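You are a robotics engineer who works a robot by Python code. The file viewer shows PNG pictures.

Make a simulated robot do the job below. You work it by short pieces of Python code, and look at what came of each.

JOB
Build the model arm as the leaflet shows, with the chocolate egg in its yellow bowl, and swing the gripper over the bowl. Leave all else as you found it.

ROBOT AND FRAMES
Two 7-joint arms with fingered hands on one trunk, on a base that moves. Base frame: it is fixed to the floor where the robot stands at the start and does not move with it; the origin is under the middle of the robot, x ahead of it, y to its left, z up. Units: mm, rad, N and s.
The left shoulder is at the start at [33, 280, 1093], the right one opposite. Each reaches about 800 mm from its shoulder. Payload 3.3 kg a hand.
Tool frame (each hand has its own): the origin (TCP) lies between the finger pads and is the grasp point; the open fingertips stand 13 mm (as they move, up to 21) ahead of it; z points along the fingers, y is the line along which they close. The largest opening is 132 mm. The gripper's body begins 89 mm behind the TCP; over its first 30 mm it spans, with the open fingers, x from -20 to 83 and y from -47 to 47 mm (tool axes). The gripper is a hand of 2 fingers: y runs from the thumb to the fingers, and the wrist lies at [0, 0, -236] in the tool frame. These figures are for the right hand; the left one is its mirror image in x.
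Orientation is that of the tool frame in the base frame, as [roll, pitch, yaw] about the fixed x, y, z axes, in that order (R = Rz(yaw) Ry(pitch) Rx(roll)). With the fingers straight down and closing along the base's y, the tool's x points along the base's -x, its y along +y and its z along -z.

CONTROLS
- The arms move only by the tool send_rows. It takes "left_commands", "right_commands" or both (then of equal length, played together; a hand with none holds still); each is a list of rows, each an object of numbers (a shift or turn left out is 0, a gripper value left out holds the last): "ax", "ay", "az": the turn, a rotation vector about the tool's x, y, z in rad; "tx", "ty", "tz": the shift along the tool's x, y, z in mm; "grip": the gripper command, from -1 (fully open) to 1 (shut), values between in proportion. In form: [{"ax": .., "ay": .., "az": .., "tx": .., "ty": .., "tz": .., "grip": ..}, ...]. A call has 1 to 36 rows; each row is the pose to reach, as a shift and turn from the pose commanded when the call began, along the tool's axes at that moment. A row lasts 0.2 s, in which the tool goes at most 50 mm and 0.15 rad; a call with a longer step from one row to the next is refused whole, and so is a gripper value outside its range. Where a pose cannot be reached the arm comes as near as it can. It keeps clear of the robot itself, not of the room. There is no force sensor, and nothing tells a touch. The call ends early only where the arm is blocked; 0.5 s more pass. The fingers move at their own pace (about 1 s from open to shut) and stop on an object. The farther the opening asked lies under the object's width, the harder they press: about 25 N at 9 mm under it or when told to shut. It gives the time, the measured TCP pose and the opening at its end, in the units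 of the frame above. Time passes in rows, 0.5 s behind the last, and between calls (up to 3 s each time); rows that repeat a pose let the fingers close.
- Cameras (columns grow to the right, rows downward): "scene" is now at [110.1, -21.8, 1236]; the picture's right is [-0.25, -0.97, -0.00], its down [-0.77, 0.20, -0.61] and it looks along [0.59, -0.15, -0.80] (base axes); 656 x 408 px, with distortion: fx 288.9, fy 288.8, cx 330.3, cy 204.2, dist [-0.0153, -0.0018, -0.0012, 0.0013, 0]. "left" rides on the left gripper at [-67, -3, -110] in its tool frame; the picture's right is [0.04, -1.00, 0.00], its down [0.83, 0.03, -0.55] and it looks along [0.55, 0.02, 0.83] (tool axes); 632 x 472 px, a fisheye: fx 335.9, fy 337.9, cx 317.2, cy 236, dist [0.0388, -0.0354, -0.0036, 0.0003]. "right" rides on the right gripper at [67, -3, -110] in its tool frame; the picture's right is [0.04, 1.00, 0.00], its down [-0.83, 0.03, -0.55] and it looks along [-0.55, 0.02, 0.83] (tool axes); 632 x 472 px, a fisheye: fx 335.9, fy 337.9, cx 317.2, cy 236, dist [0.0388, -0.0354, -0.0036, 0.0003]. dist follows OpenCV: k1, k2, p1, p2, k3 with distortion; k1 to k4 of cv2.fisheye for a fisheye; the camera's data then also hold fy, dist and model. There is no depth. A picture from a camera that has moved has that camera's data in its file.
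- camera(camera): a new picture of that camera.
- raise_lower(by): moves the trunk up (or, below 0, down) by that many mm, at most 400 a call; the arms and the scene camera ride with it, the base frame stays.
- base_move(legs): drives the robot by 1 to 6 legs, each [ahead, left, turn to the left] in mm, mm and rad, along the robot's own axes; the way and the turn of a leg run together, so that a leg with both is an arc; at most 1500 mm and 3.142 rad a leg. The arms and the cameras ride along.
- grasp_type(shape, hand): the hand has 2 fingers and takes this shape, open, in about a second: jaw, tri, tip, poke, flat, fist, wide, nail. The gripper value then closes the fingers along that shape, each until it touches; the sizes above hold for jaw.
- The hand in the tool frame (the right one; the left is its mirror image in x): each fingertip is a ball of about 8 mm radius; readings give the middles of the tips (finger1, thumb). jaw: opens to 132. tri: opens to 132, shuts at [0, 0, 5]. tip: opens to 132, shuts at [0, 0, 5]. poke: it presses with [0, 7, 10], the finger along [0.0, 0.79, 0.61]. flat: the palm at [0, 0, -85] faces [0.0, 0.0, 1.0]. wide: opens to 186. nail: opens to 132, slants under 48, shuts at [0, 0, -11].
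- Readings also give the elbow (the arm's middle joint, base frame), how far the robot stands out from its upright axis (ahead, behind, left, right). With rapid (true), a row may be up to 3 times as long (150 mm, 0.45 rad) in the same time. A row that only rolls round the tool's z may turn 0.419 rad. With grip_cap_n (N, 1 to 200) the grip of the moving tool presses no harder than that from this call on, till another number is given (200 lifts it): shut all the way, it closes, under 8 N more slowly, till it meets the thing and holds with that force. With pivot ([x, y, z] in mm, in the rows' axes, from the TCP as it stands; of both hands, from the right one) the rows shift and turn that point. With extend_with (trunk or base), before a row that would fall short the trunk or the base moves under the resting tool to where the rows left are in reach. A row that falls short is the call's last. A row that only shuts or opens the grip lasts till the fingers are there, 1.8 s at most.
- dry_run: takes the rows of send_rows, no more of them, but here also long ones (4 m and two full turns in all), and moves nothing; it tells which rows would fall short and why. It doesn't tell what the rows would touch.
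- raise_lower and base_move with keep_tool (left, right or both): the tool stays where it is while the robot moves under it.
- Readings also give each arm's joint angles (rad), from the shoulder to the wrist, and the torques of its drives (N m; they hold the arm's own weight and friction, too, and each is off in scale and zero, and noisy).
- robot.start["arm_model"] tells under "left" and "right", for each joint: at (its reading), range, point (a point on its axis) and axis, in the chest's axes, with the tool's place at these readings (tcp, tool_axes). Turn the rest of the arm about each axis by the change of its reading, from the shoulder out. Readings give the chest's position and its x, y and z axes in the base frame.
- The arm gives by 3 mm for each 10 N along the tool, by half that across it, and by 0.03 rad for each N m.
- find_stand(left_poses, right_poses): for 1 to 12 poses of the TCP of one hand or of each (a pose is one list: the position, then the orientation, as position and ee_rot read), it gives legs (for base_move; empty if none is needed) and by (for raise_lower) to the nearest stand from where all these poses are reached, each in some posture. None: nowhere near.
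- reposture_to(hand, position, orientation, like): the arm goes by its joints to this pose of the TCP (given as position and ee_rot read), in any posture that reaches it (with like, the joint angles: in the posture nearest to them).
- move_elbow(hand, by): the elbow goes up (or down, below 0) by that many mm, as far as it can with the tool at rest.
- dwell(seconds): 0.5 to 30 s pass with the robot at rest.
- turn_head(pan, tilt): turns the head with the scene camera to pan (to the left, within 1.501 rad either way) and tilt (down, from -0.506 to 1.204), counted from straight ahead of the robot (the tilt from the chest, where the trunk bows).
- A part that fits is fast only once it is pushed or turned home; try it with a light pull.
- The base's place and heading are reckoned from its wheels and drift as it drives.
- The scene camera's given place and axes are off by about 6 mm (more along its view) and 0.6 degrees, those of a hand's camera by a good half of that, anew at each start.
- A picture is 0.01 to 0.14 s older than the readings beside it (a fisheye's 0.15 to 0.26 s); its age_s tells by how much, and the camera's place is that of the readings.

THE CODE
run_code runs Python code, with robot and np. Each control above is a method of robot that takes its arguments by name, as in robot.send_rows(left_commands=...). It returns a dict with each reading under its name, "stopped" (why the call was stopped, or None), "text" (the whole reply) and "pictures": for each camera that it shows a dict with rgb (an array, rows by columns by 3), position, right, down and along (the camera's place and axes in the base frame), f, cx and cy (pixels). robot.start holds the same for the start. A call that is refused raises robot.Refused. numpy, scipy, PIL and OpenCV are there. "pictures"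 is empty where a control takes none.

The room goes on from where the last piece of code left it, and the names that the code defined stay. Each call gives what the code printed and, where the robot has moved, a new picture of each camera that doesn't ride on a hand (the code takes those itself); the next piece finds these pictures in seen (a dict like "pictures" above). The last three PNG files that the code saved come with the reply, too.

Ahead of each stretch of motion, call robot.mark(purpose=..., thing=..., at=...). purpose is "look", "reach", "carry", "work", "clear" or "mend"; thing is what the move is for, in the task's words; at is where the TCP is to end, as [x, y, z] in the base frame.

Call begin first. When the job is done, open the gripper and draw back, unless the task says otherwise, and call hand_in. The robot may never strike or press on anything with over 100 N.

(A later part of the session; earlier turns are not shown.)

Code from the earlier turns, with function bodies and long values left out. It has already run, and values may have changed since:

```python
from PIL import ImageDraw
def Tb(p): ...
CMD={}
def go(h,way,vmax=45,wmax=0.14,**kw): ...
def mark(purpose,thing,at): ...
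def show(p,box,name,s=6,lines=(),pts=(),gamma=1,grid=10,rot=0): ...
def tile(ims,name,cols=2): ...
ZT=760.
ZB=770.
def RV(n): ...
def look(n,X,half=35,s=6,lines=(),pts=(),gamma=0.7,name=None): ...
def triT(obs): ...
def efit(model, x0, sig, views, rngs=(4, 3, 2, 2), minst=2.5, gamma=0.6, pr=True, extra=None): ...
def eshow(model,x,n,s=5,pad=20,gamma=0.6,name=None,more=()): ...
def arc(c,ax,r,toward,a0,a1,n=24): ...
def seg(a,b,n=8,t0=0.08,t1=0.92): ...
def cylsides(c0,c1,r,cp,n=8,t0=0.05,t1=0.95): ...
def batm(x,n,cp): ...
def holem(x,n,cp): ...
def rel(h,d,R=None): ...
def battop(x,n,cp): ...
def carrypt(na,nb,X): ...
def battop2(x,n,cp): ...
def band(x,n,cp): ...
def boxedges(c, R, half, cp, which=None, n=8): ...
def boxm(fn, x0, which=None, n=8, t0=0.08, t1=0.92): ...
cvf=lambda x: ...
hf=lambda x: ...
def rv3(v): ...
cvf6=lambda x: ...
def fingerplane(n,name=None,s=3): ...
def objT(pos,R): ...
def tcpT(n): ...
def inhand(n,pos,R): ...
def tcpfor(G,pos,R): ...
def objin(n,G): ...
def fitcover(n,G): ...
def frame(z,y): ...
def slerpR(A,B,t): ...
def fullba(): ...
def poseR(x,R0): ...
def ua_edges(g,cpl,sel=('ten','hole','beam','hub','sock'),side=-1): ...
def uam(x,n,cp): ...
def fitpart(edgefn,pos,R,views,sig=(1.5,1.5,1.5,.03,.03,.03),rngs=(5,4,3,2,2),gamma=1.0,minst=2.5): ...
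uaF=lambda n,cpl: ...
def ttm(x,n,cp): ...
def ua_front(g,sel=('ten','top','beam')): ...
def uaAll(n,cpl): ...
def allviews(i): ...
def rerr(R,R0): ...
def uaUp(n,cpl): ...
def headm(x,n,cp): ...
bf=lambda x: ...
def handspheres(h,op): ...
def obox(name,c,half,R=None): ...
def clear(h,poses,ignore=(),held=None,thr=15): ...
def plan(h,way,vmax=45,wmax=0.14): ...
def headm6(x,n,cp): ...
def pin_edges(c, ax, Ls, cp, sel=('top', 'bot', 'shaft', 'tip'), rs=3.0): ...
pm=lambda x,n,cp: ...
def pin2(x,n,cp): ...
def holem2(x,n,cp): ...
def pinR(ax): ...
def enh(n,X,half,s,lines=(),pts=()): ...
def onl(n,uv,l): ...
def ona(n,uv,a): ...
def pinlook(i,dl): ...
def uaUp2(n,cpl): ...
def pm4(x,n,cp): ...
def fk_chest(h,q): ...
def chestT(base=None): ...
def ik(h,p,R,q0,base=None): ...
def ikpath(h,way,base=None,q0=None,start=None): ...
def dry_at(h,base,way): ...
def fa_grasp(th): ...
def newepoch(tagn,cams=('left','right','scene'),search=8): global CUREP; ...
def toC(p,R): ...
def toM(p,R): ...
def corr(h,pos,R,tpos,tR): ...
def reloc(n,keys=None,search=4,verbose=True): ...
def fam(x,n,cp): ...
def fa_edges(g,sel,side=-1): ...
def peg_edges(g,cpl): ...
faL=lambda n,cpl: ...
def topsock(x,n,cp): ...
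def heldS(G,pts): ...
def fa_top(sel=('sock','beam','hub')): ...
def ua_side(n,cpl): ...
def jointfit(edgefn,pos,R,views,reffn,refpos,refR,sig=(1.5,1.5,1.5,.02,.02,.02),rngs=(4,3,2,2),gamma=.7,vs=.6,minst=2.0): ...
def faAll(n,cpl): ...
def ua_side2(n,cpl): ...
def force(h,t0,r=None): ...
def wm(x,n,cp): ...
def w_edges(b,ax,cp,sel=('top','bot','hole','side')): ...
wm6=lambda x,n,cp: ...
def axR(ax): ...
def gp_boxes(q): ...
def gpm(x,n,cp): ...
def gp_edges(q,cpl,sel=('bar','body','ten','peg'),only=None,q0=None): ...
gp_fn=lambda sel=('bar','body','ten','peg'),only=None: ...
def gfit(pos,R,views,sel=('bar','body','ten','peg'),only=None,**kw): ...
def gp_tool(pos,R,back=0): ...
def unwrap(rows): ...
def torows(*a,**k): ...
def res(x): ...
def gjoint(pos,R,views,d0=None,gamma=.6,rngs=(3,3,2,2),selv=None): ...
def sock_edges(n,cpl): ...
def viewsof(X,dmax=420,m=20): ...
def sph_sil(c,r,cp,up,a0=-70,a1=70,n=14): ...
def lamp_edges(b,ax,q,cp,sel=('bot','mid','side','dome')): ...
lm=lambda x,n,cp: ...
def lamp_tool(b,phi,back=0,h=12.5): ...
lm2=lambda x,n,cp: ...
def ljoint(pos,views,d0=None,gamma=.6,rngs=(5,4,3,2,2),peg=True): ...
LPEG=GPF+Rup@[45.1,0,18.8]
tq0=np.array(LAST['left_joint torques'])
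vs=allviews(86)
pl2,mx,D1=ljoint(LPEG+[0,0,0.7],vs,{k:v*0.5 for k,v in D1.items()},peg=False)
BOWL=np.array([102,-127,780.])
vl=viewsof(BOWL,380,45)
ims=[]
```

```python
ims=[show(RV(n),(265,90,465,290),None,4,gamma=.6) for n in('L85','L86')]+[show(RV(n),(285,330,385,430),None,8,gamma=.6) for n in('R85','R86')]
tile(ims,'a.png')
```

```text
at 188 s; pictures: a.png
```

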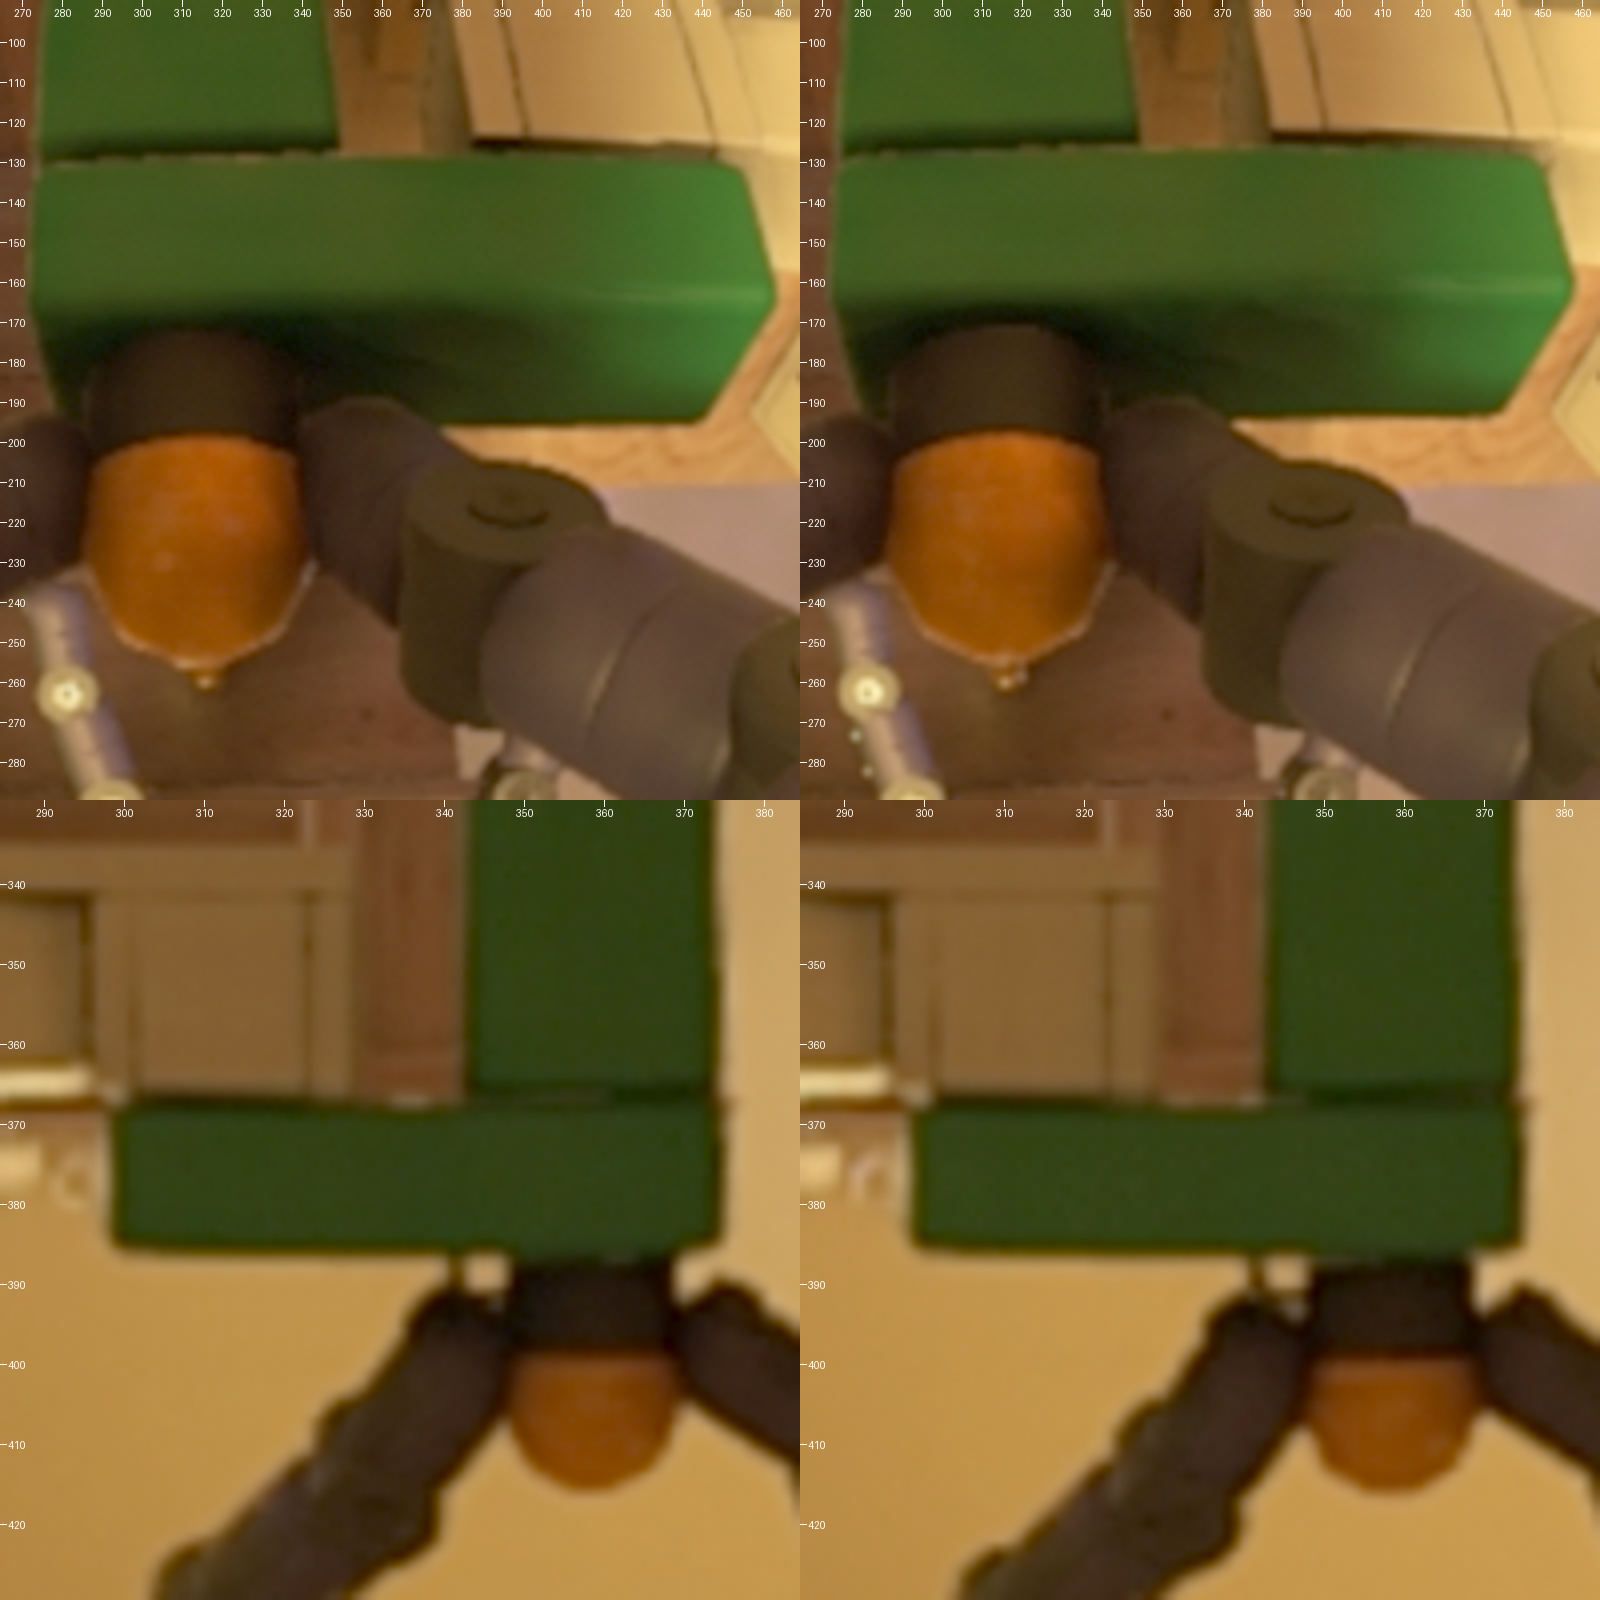

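```python
r=robot.camera(camera='right'); print(r['text'][:900])
vs=allviews(87)
ims=[show(RV(n),(265,90,465,290),None,4,gamma=.6) for n in('L86','L87')]+[show(RV(n),(285,330,385,430),None,8,gamma=.6) for n in('R86','R87')]
tile(ims,'a.png')
```

```text
taken
L87 matches 15 d [ 0.71 -0.11  0.02] [-0.0001, 0.0013, 0.0008]
  tcp map [  47.53 -384.45 1008.23] minus cmd [-0.58  0.87 -1.66] rot [0.0015, -0.0015, 0.0018]
at 188 s; pictures: a.png
```

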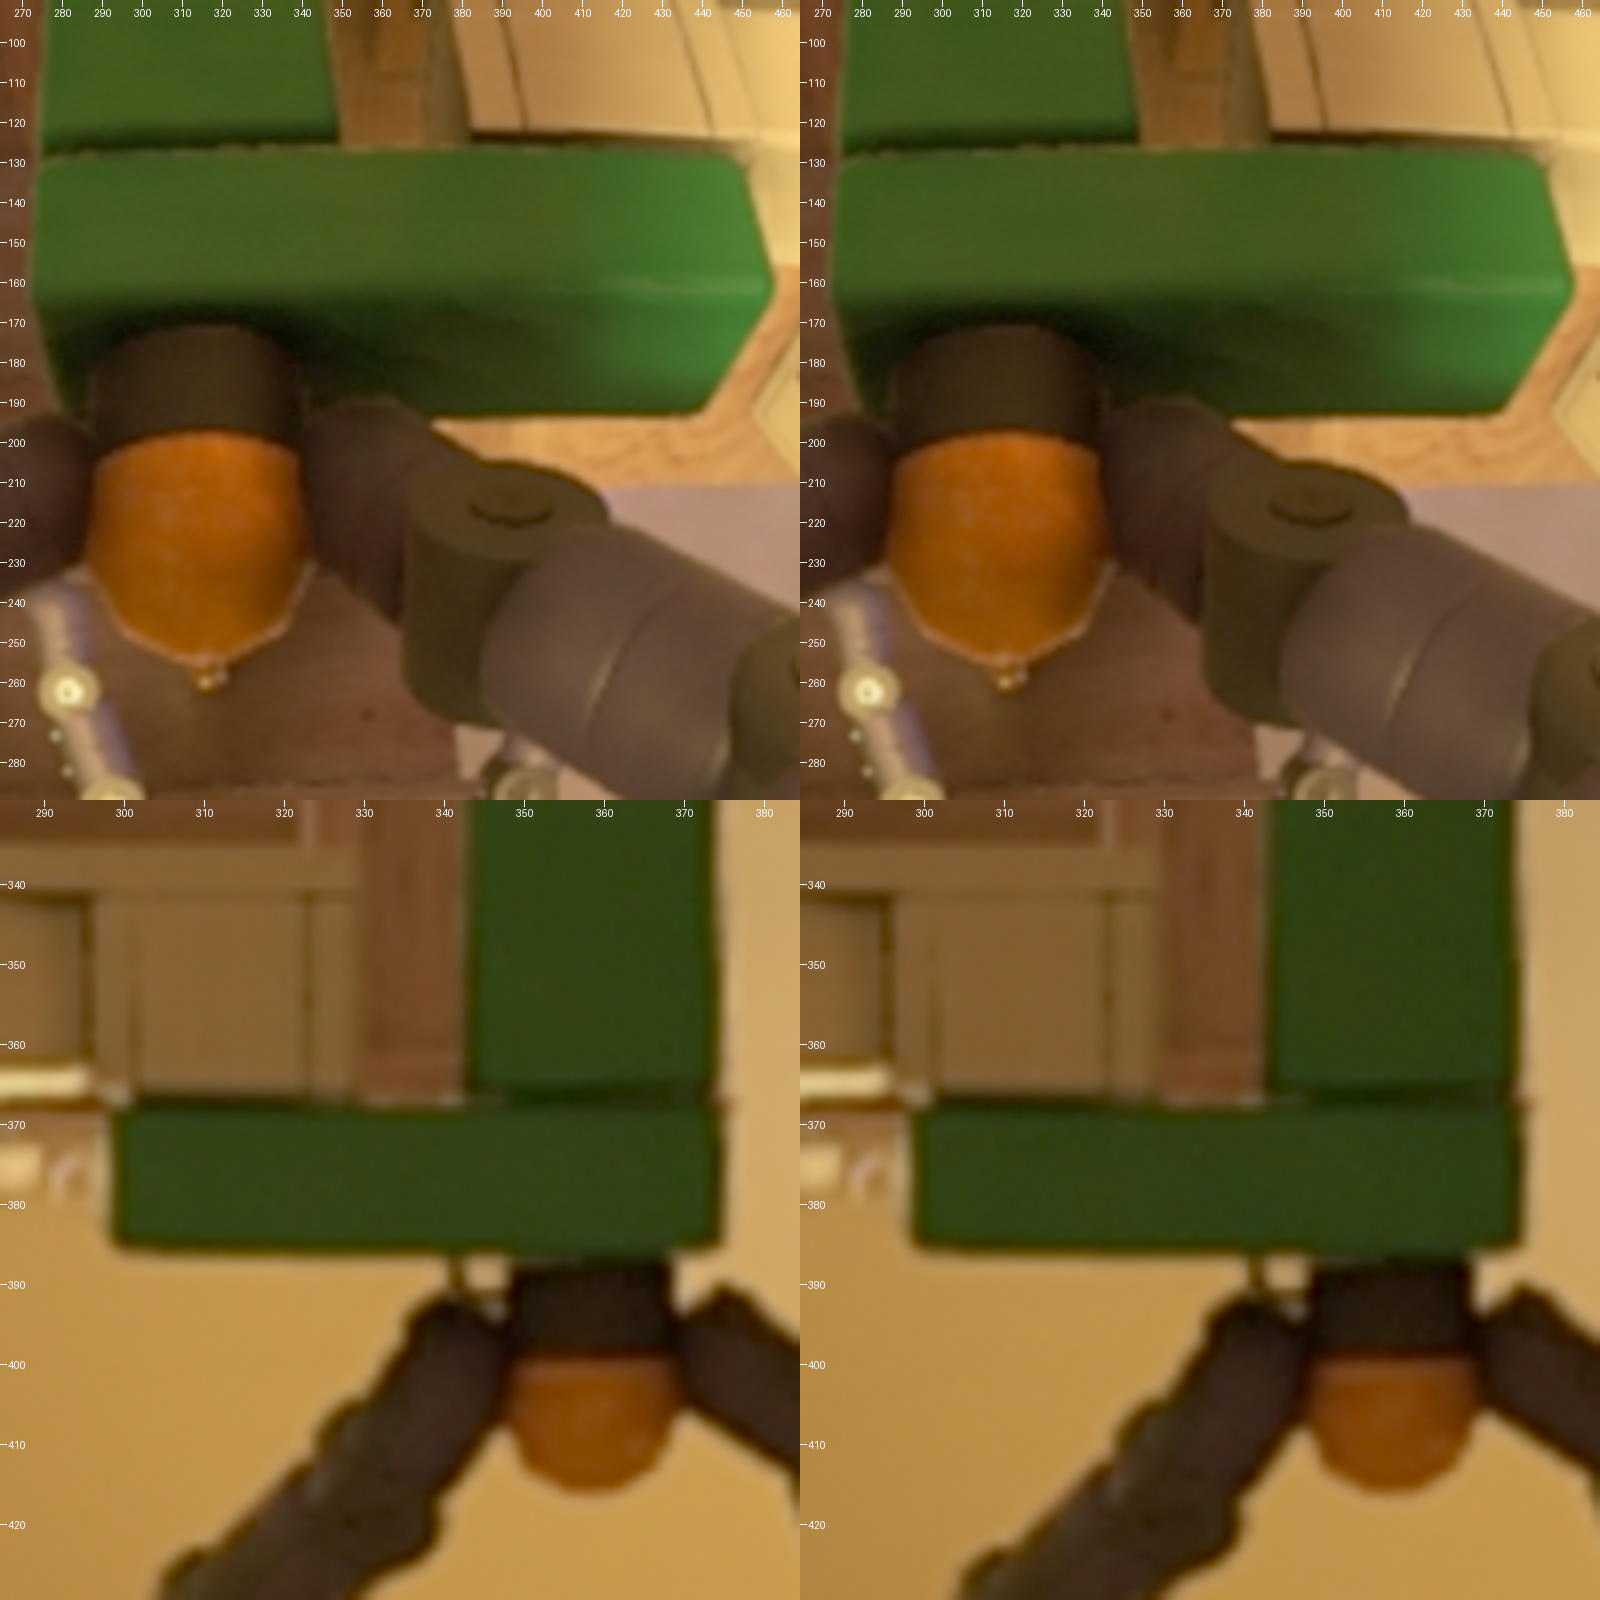

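```python
r=robot.dwell(seconds=0.5); LAST=r
print(r['t'],Tb(np.array(r['left_position'])),r['left_joint angles'],r['left_opening']); force('left',tq0,r)
vs=allviews(88)
ims=[show(RV(n),(265,90,465,290),None,4,gamma=.6) for n in('L86','L88')]+[show(RV(n),(285,330,385,430),None,8,gamma=.6) for n in('R86','R88')]
tile(ims,'a.png')
```

```text
188.7 [  45.85 -384.07 1008.8 ] [2.192, 0.524, -1.496, 2.232, -0.915, 0.34, 0.56] 18.8
force applied (a,l,z) [-0.3 -0.1 -0.1]
L88 matches 17 d [ 0.82  0.99 -0.15] [-0.0015, 0.0019, -0.0002]
  tcp map [  47.76 -384.8  1009.35] minus cmd [-0.36  0.52 -0.54] rot [0.0004, 0.0001, 0.0022]
at 189 s; pictures: scene, a.png
```

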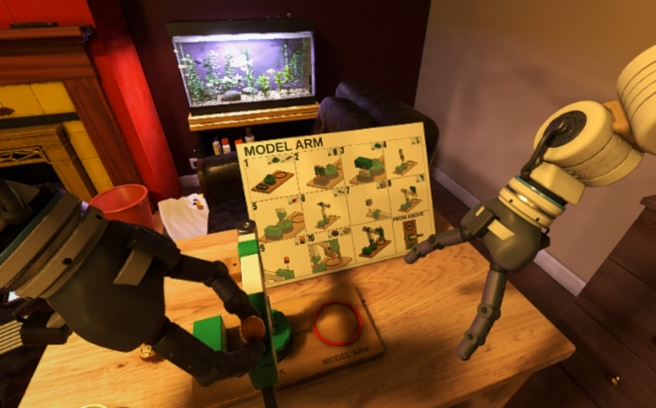

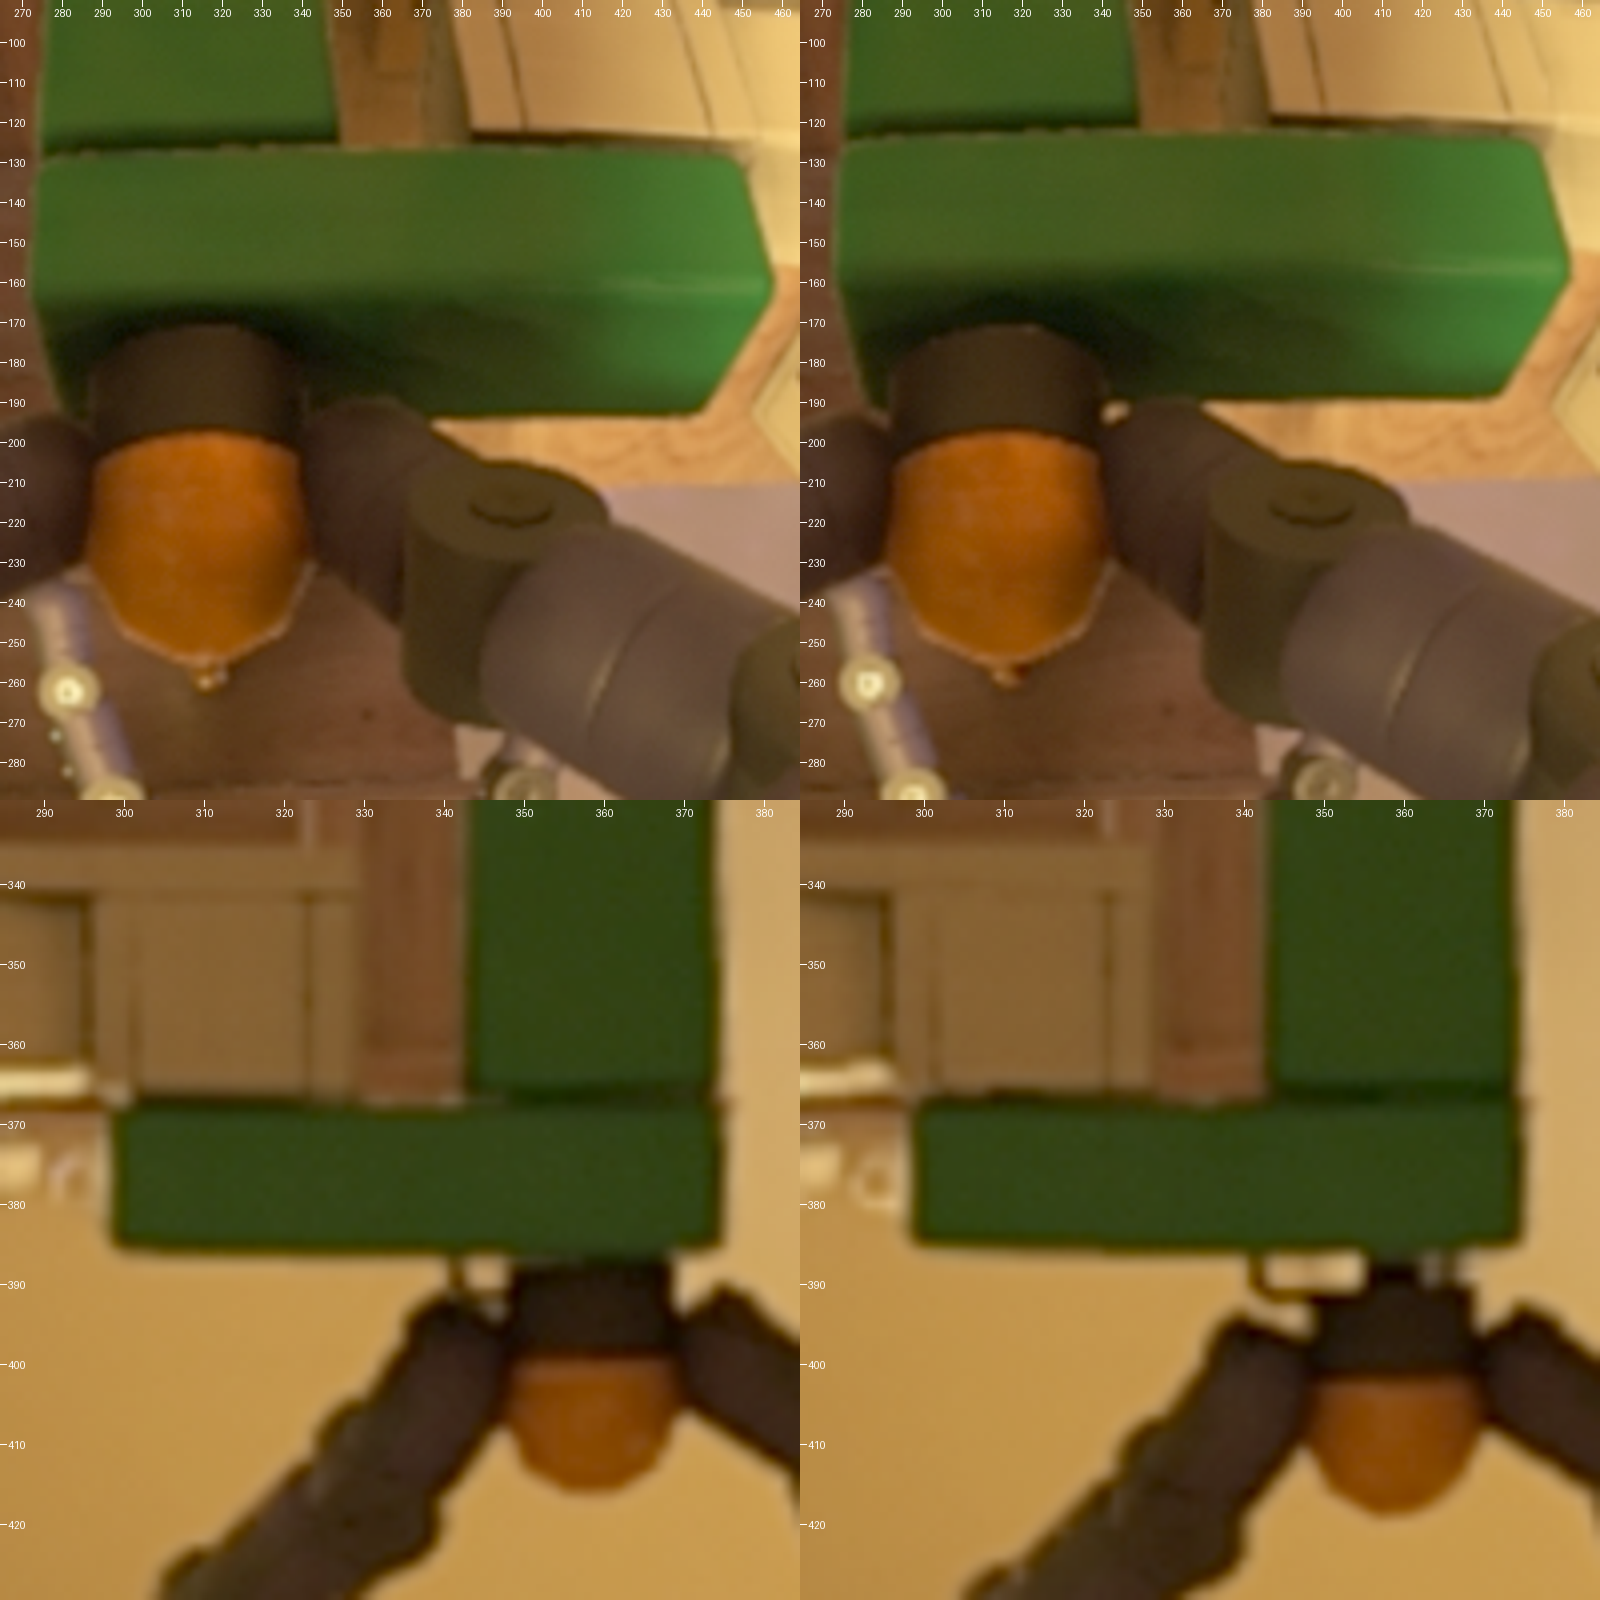

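```python
z_now=Tb(CMD['left'][0])[2]; print(z_now)
mark('mend','lamp',rel('left',[0,0,-11.5])[0])
r=go('left',[rel('left',[0,-0.2,-11.5])+(1,3),rel('left',[0,-0.2,-11.5])+(1,3)])
force('left',tq0)
vs=allviews(89)
r=go('left',[rel('left',[0,0.2,8.3])+(1,4),rel('left',[0,0.2,8.3])+(1,4),rel('left',[0,0.2,8.3])+(1,4)])
force('left',tq0)
vs=allviews(90)
ims=[show(RV(n),(265,90,465,290),None,4,gamma=.6) for n in('L89','L90')]+[show(RV(n),(285,330,385,430),None,8,gamma=.6) for n in('R89','R90')]
tile(ims,'a.png')
```

```text
1009.8833142898854
stopped: None t 189.8
left pos(T) [  47.58 -384.57 1004.3 ] err(T) [0.43 0.3  5.92] roterr [-0.006, -0.003, -0.001] open 19.0 q [2.175, 0.524, -1.503, 2.243, -0.909, 0.314, 0.552]
force applied (a,l,z) [  2.3  -1.4 -15.3]
L89 matches 23 d [ 0.45  0.23 -1.19] [0.0003, 0.0007, 0.0011]
  tcp map [  47.95 -386.12 1003.93] minus cmd [-0.16 -0.6   5.55] rot [-0.0059, -0.0046, 0.0003]
stopped: None t 190.8
left pos(T) [  47.47 -383.73 1005.  ] err(T) [ 0.32  0.95 -1.68] roterr [0.002, 0.001, 0.0] open 19.0 q [2.182, 0.52, -1.497, 2.234, -0.916, 0.332, 0.553]
force applied (a,l,z) [ 0.3 -0.6 -0.6]
L90 matches 18 d [ 0.77 -0.   -0.43] [0.0, 0.0019, 0.0001]
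  tcp map [  48.38 -385.15 1006.13] minus cmd [ 0.27  0.17 -0.56] rot [0.0012, 0.0, -0.0001]
at 191 s; pictures: scene, a.png
```

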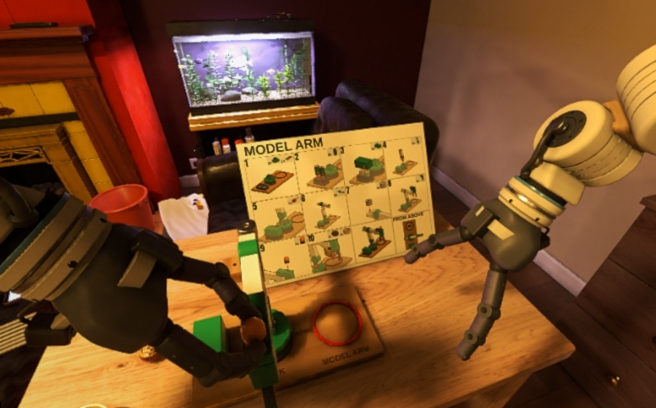

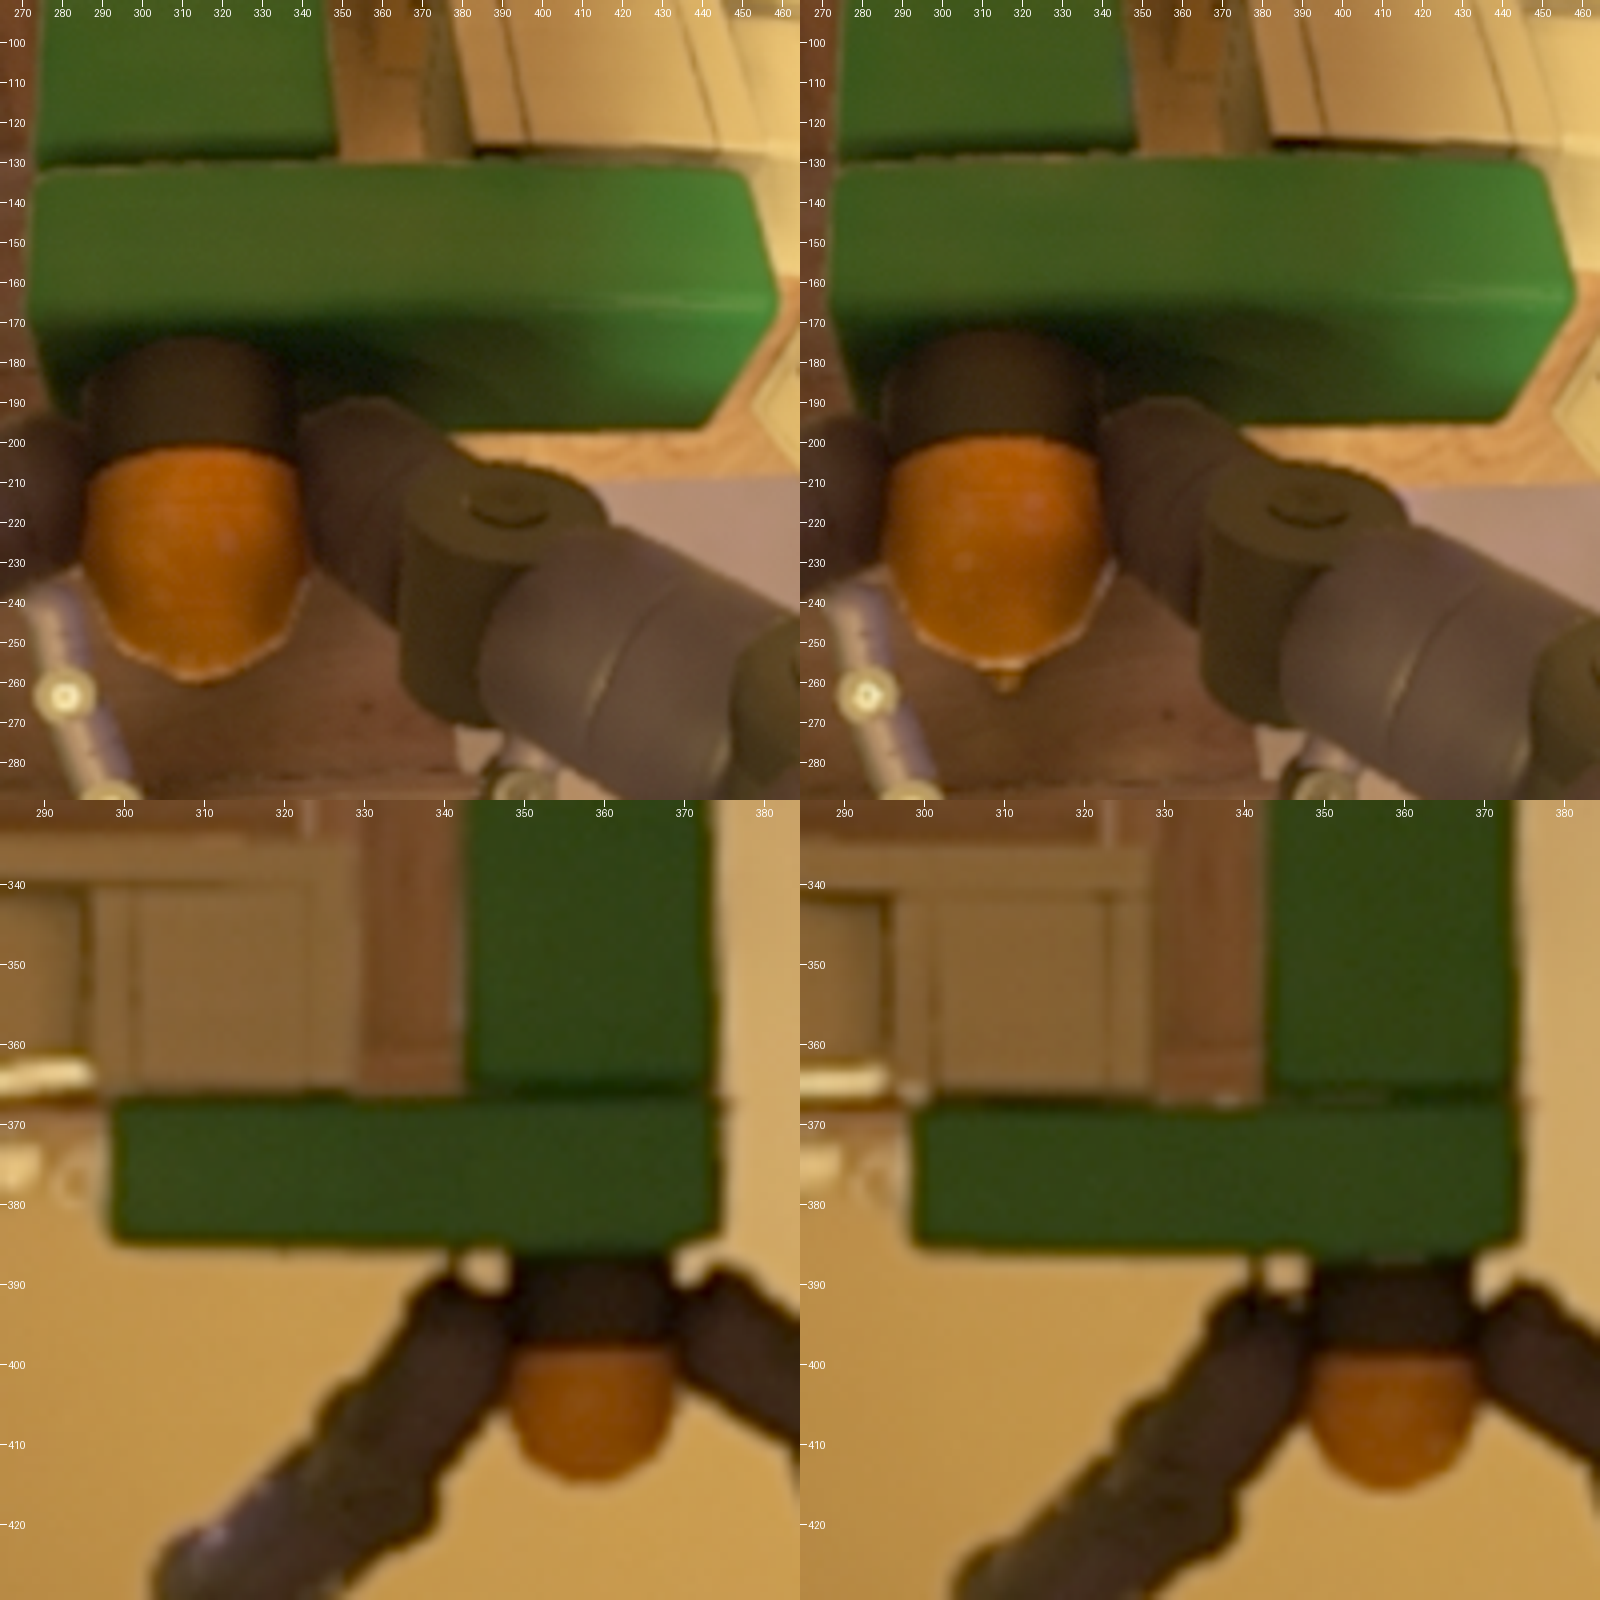

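```python
mark('work','lamp',rel('left',[0,0,1.5])[0])
q_=rel('left',[0,0,1.5])
r=go('left',[q_+(1,4),q_+(1,4),q_+(1,4)])
force('left',tq0)
vs=allviews(91)
ims=[show(RV(n),(265,90,465,290),None,4,gamma=.6) for n in('L90','L91')]+[show(RV(n),(285,330,385,430),None,8,gamma=.6) for n in('R90','R91')]
tile(ims,'a.png')
```

```text
stopped: None t 191.5
left pos(T) [  47.18 -383.66 1007.1 ] err(T) [ 0.03  1.02 -1.08] roterr [0.002, 0.003, -0.001] open 18.9 q [2.183, 0.518, -1.496, 2.231, -0.918, 0.335, 0.555]
force applied (a,l,z) [ 0.8 -0.6  3.4]
L91 matches 18 d [ 0.33  0.5  -0.35] [-0.0008, 0.001, -0.0002]
  tcp map [  48.96 -385.87 1006.15] minus cmd [ 0.85 -0.56 -2.03] rot [0.003, 0.0024, 0.0005]
at 192 s; pictures: scene, a.png
```

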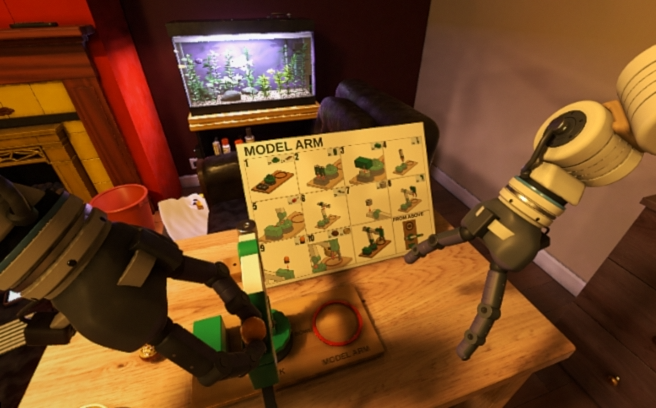

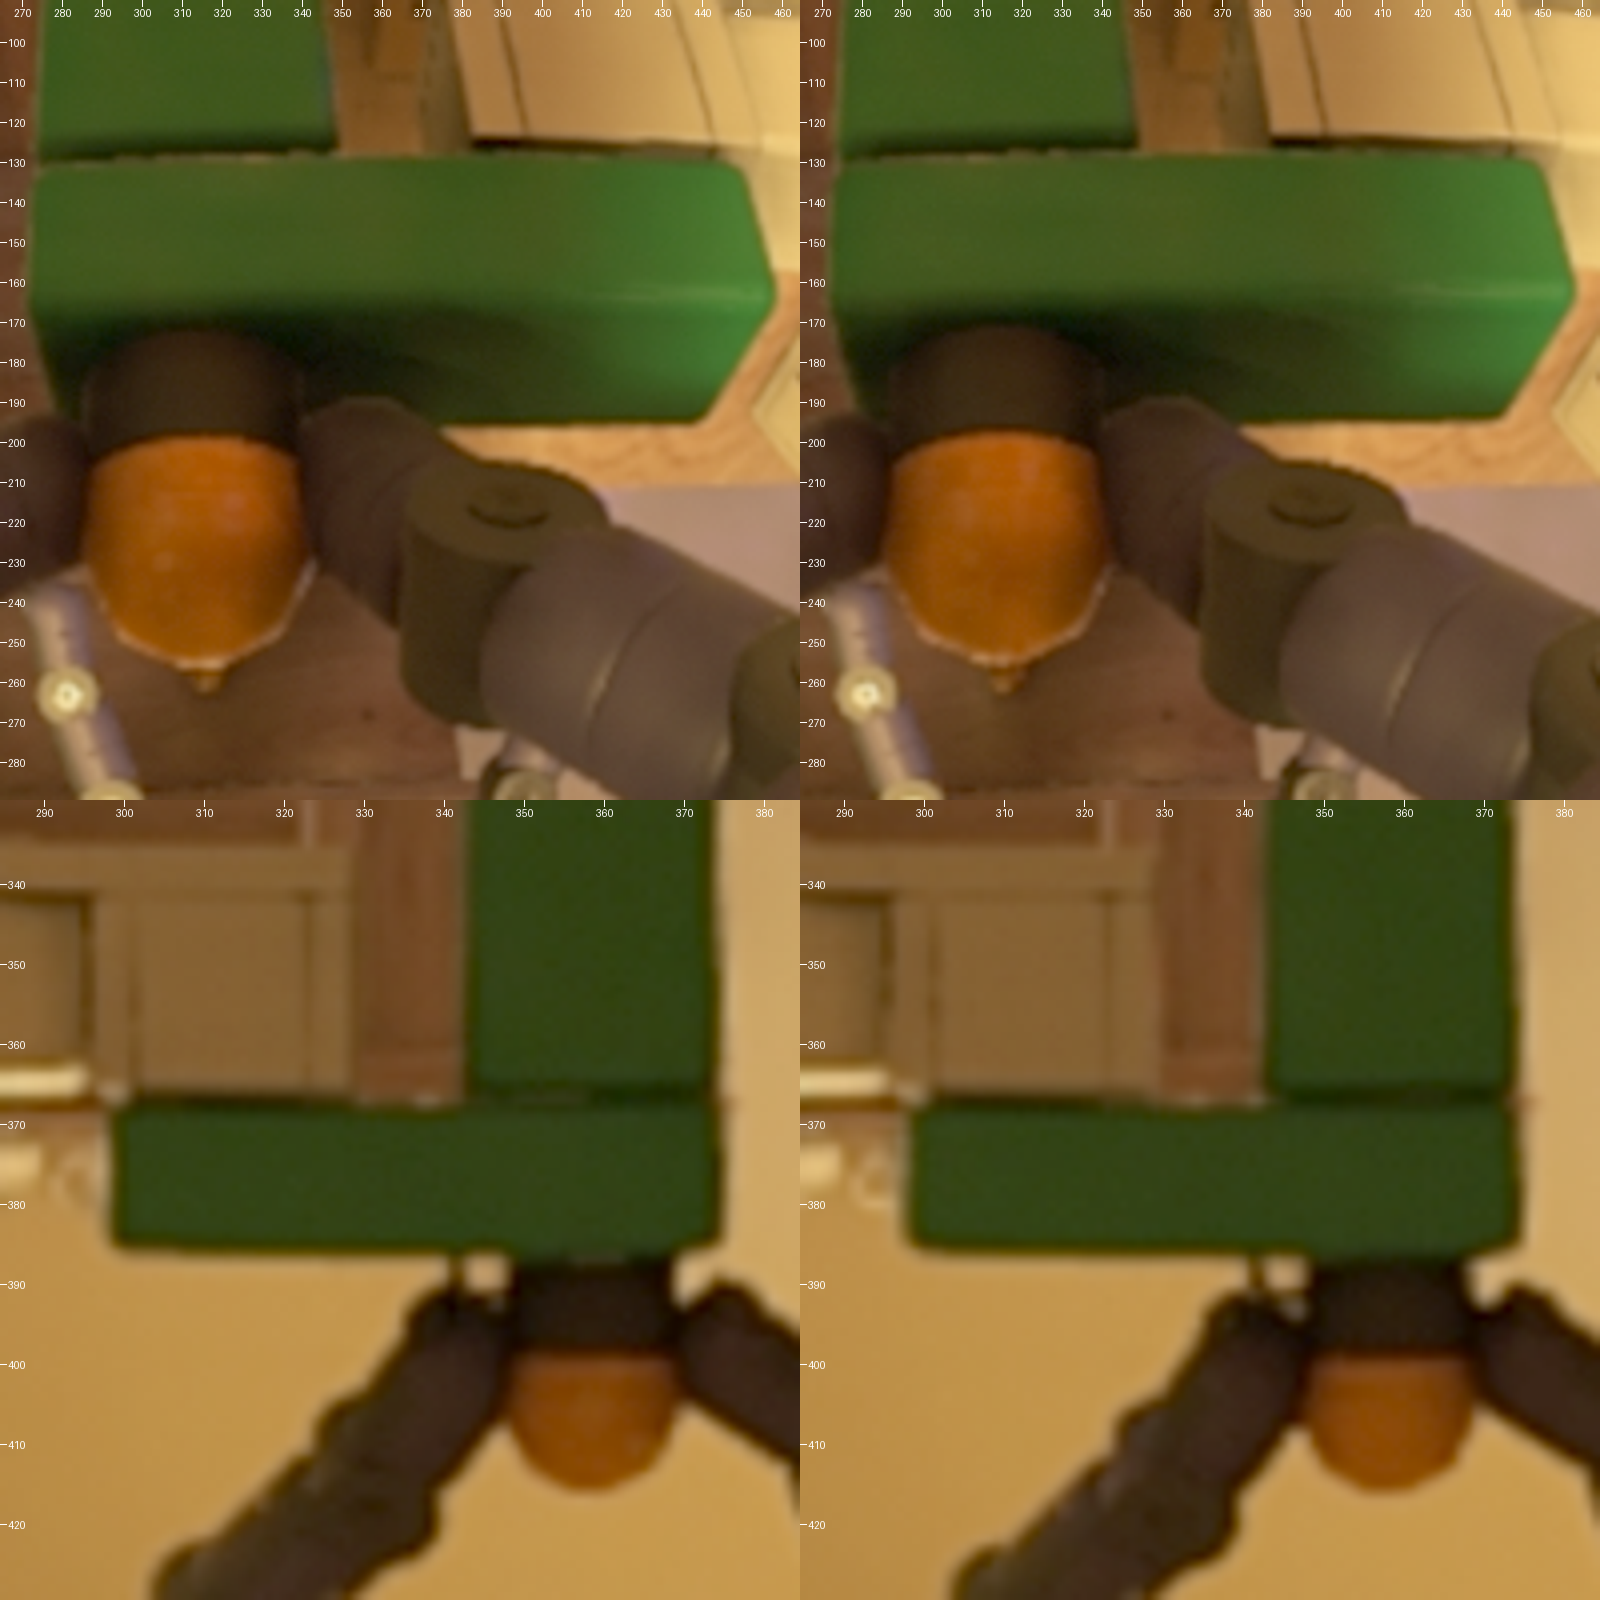

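```python
Z3=np.array([0,0,1.])
def bowl_edges(b,ax,q,cp,sel=('rimfar','innear','infar','bot','side','rimnear')):
    Ro,Ri,H,Rb=q;t=b+ax*H;o=[]
    if 'rimfar' in sel:o+=[arc(t-ax*.5,ax,Ro,cp-t,110,250,14)]
    if 'rimnear' in sel:o+=[arc(t-ax*1,ax,Ro,cp-t,-60,60,12)]
    if 'innear' in sel:o+=[arc(t-ax*.3,ax,Ri,cp-t,-70,70,14)]
    if 'infar' in sel:o+=[arc(t-ax*1,ax,Ri,cp-t,120,240,12)]
    if 'bot' in sel:o+=[arc(b+ax*1.5,ax,Rb,cp-b,-50,50,12)]
    if 'side' in sel:o+=cylsides(b,t,(Ro+Rb)/2,cp,5,.3,.8)
    return o
bv=['L79','L80','L10','L4','L6']
BS={'L79':('rimfar','innear','infar','rimnear','bot'),'L80':('rimfar','innear','infar','rimnear'),'L10':('innear','infar','rimnear','bot'),'L4':('innear','infar','rimnear','bot'),'L6':('innear','infar','rimnear')}
bm=lambda x,n,cp:bowl_edges(np.array([x[0],x[1],ZT])+x[6+3*bv.index(n):9+3*bv.index(n)],Z3,x[2:6],cp,BS[n])
print(triT([('L79',(285,253.5)),('L80',(285,306)),('L10',(67,287)),('L4',(193,107))]))
xb=efit(bm,[104,-129,38,35,38,36]+[0]*15,[4,4,3,3,3,3]+[.7]*15,bv,rngs=(5,4,3,2,2),gamma=1.3)
tile([eshow(bm,xb,n,s=3,pad=12,gamma=1.3) for n in bv],'a.png',cols=3)
```

```text
(array([  98.45, -133.23,  795.61]), [2.7, 2.7, 1.2, 0.9])
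fit [100.175, -132.424, 37.181, 37.515, 38.096, 35.277, 1.229, 0.213, -0.55, -1.062, 0.139, 1.077, 0.039, -0.276, -0.333, -0.833, -0.939, -0.361, 0.51, 0.759, 0.113] +- [0.351, 0.436, 0.15, 0.124, 0.314, 0.302, 0.42, 0.606, 0.409, 0.476, 0.665, 0.354, 0.449, 0.525, 0.43, 0.374, 0.435, 0.584, 0.362, 0.444, 0.454] rms 0.73 used 222/254
at 192 s; pictures: a.png
```

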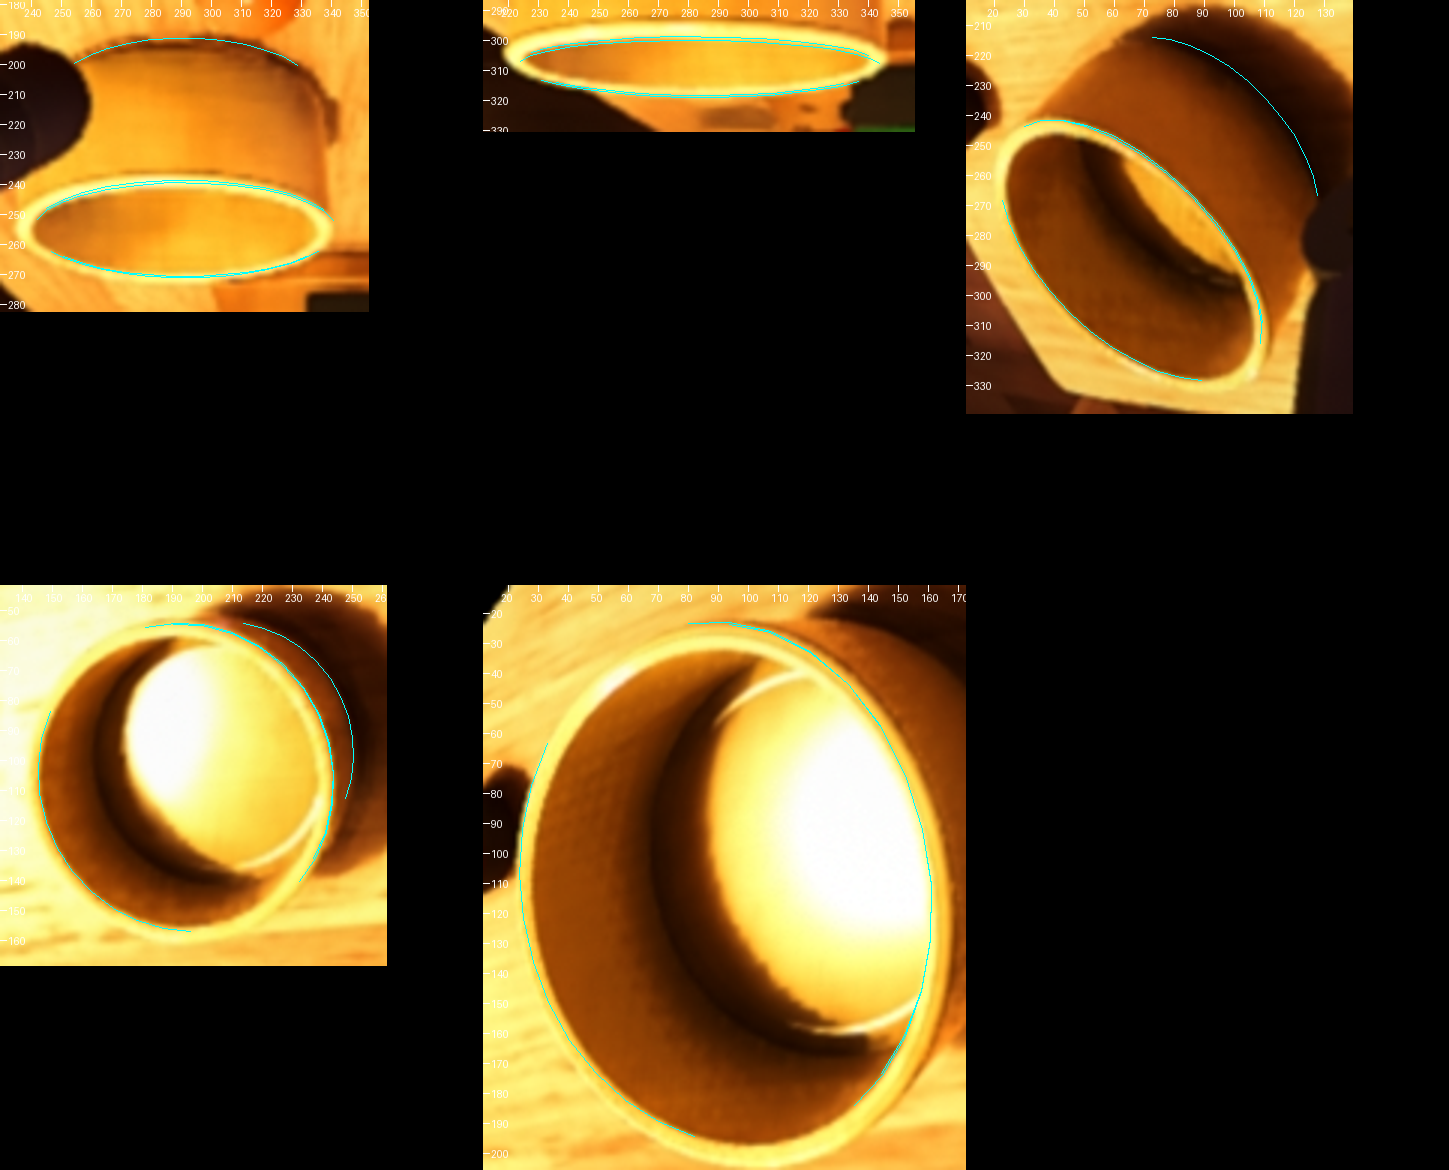

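```python
def bowl_edges(b,ax,q,cp,sel=('rimfar','innear','infar','bot','side','rimnear')):
    Ro,Ri,H,Rb=q;t=b+ax*H;o=[]
    if 'rimfar' in sel:o+=[arc(t-ax*.5,ax,Ro,cp-t,100,260,16)]
    if 'rimnear' in sel:o+=[arc(t-ax*1,ax,Ro,cp-t,-70,70,12)]
    if 'innear' in sel:o+=[arc(t-ax*.3,ax,Ri,cp-t,-85,85,16)]
    if 'infar' in sel:o+=[arc(t-ax*1,ax,Ri,cp-t,95,265,16)]
    if 'bot' in sel:o+=[arc(b+ax*1.5,ax,Rb,cp-b,-50,50,12)]
    if 'side' in sel:o+=cylsides(b,t,(Ro+Rb)/2,cp,5,.3,.8)
    return o
xb=efit(bm,[99.5,-132.8,38.8,35.6,37,35.5]+[0]*15,[2,2,.5,.5,2,2]+[.7]*15,bv,rngs=(2,2,1.5,1.5,1.5),gamma=1.3)
tile([eshow(bm,xb,n,s=3,pad=12,gamma=1.3) for n in bv],'a.png',cols=3)
RING=np.array([173,-525,ZB]);print(viewsof(RING,400,60))
```

```text
fit [98.713, -132.046, 39.159, 35.514, 37.794, 37.231, -0.03, 0.142, -0.089, -0.205, 0.132, -0.057, -0.021, 0.242, 0.303, -0.204, 0.601, -0.022, 0.363, -1.024, -0.279] +- [0.33, 0.394, 0.137, 0.093, 0.307, 0.269, 0.362, 0.586, 0.379, 0.373, 0.631, 0.335, 0.417, 0.5, 0.404, 0.345, 0.417, 0.54, 0.342, 0.427, 0.481] rms 0.50 used 229/288
[(279, 'R3'), (279, 'R32'), (279, 'R33'), (279, 'R34'), (279, 'R35'), (279, 'R39'), (279, 'R4'), (279, 'R40'), (279, 'R41'), (279, 'R44'), (279, 'R47'), (279, 'R5'), (295, 'L45'), (304, 'L34'), (305, 'L44'), (305, 'L59'), (306, 'L33'), (306, 'L35'), (306, 'L58'), (307, 'L48'), (307, 'L60'), (308, 'L47'), (313, 'L46'), (316, 'L32'), (316, 'L43'), (317, 'L57'), (320, 'R55'), (320, 'R56'), (320, 'R57'), (320, 'R58'), (320, 'R59'), (320, 'R6'), (320, 'R60'), (320, 'R68'), (320, 'R76'), (320, 'R77'), (320, 'R78'), (320, 'R82'), (320, 'R85'), (320, 'R88'), (320, 'R90'), (321, 'L31'), (321, 'R54'), (321, 'R64'), (321, 'R65'), (321, 'R66'), (321, 'R74'), (321, 'R75'), (321, 'R83'), (321, 'R84'), (321, 'R86'),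 (321, 'R87'), (321, 'R89'), (321, 'R91'), (323, 'L41'), (323, 'L42'), (323, 'L56'), (324, 'L55'), (334, 'L40'), (362, 'L3'), (362, 'R50')]
at 192 s; pictures: a.png
```

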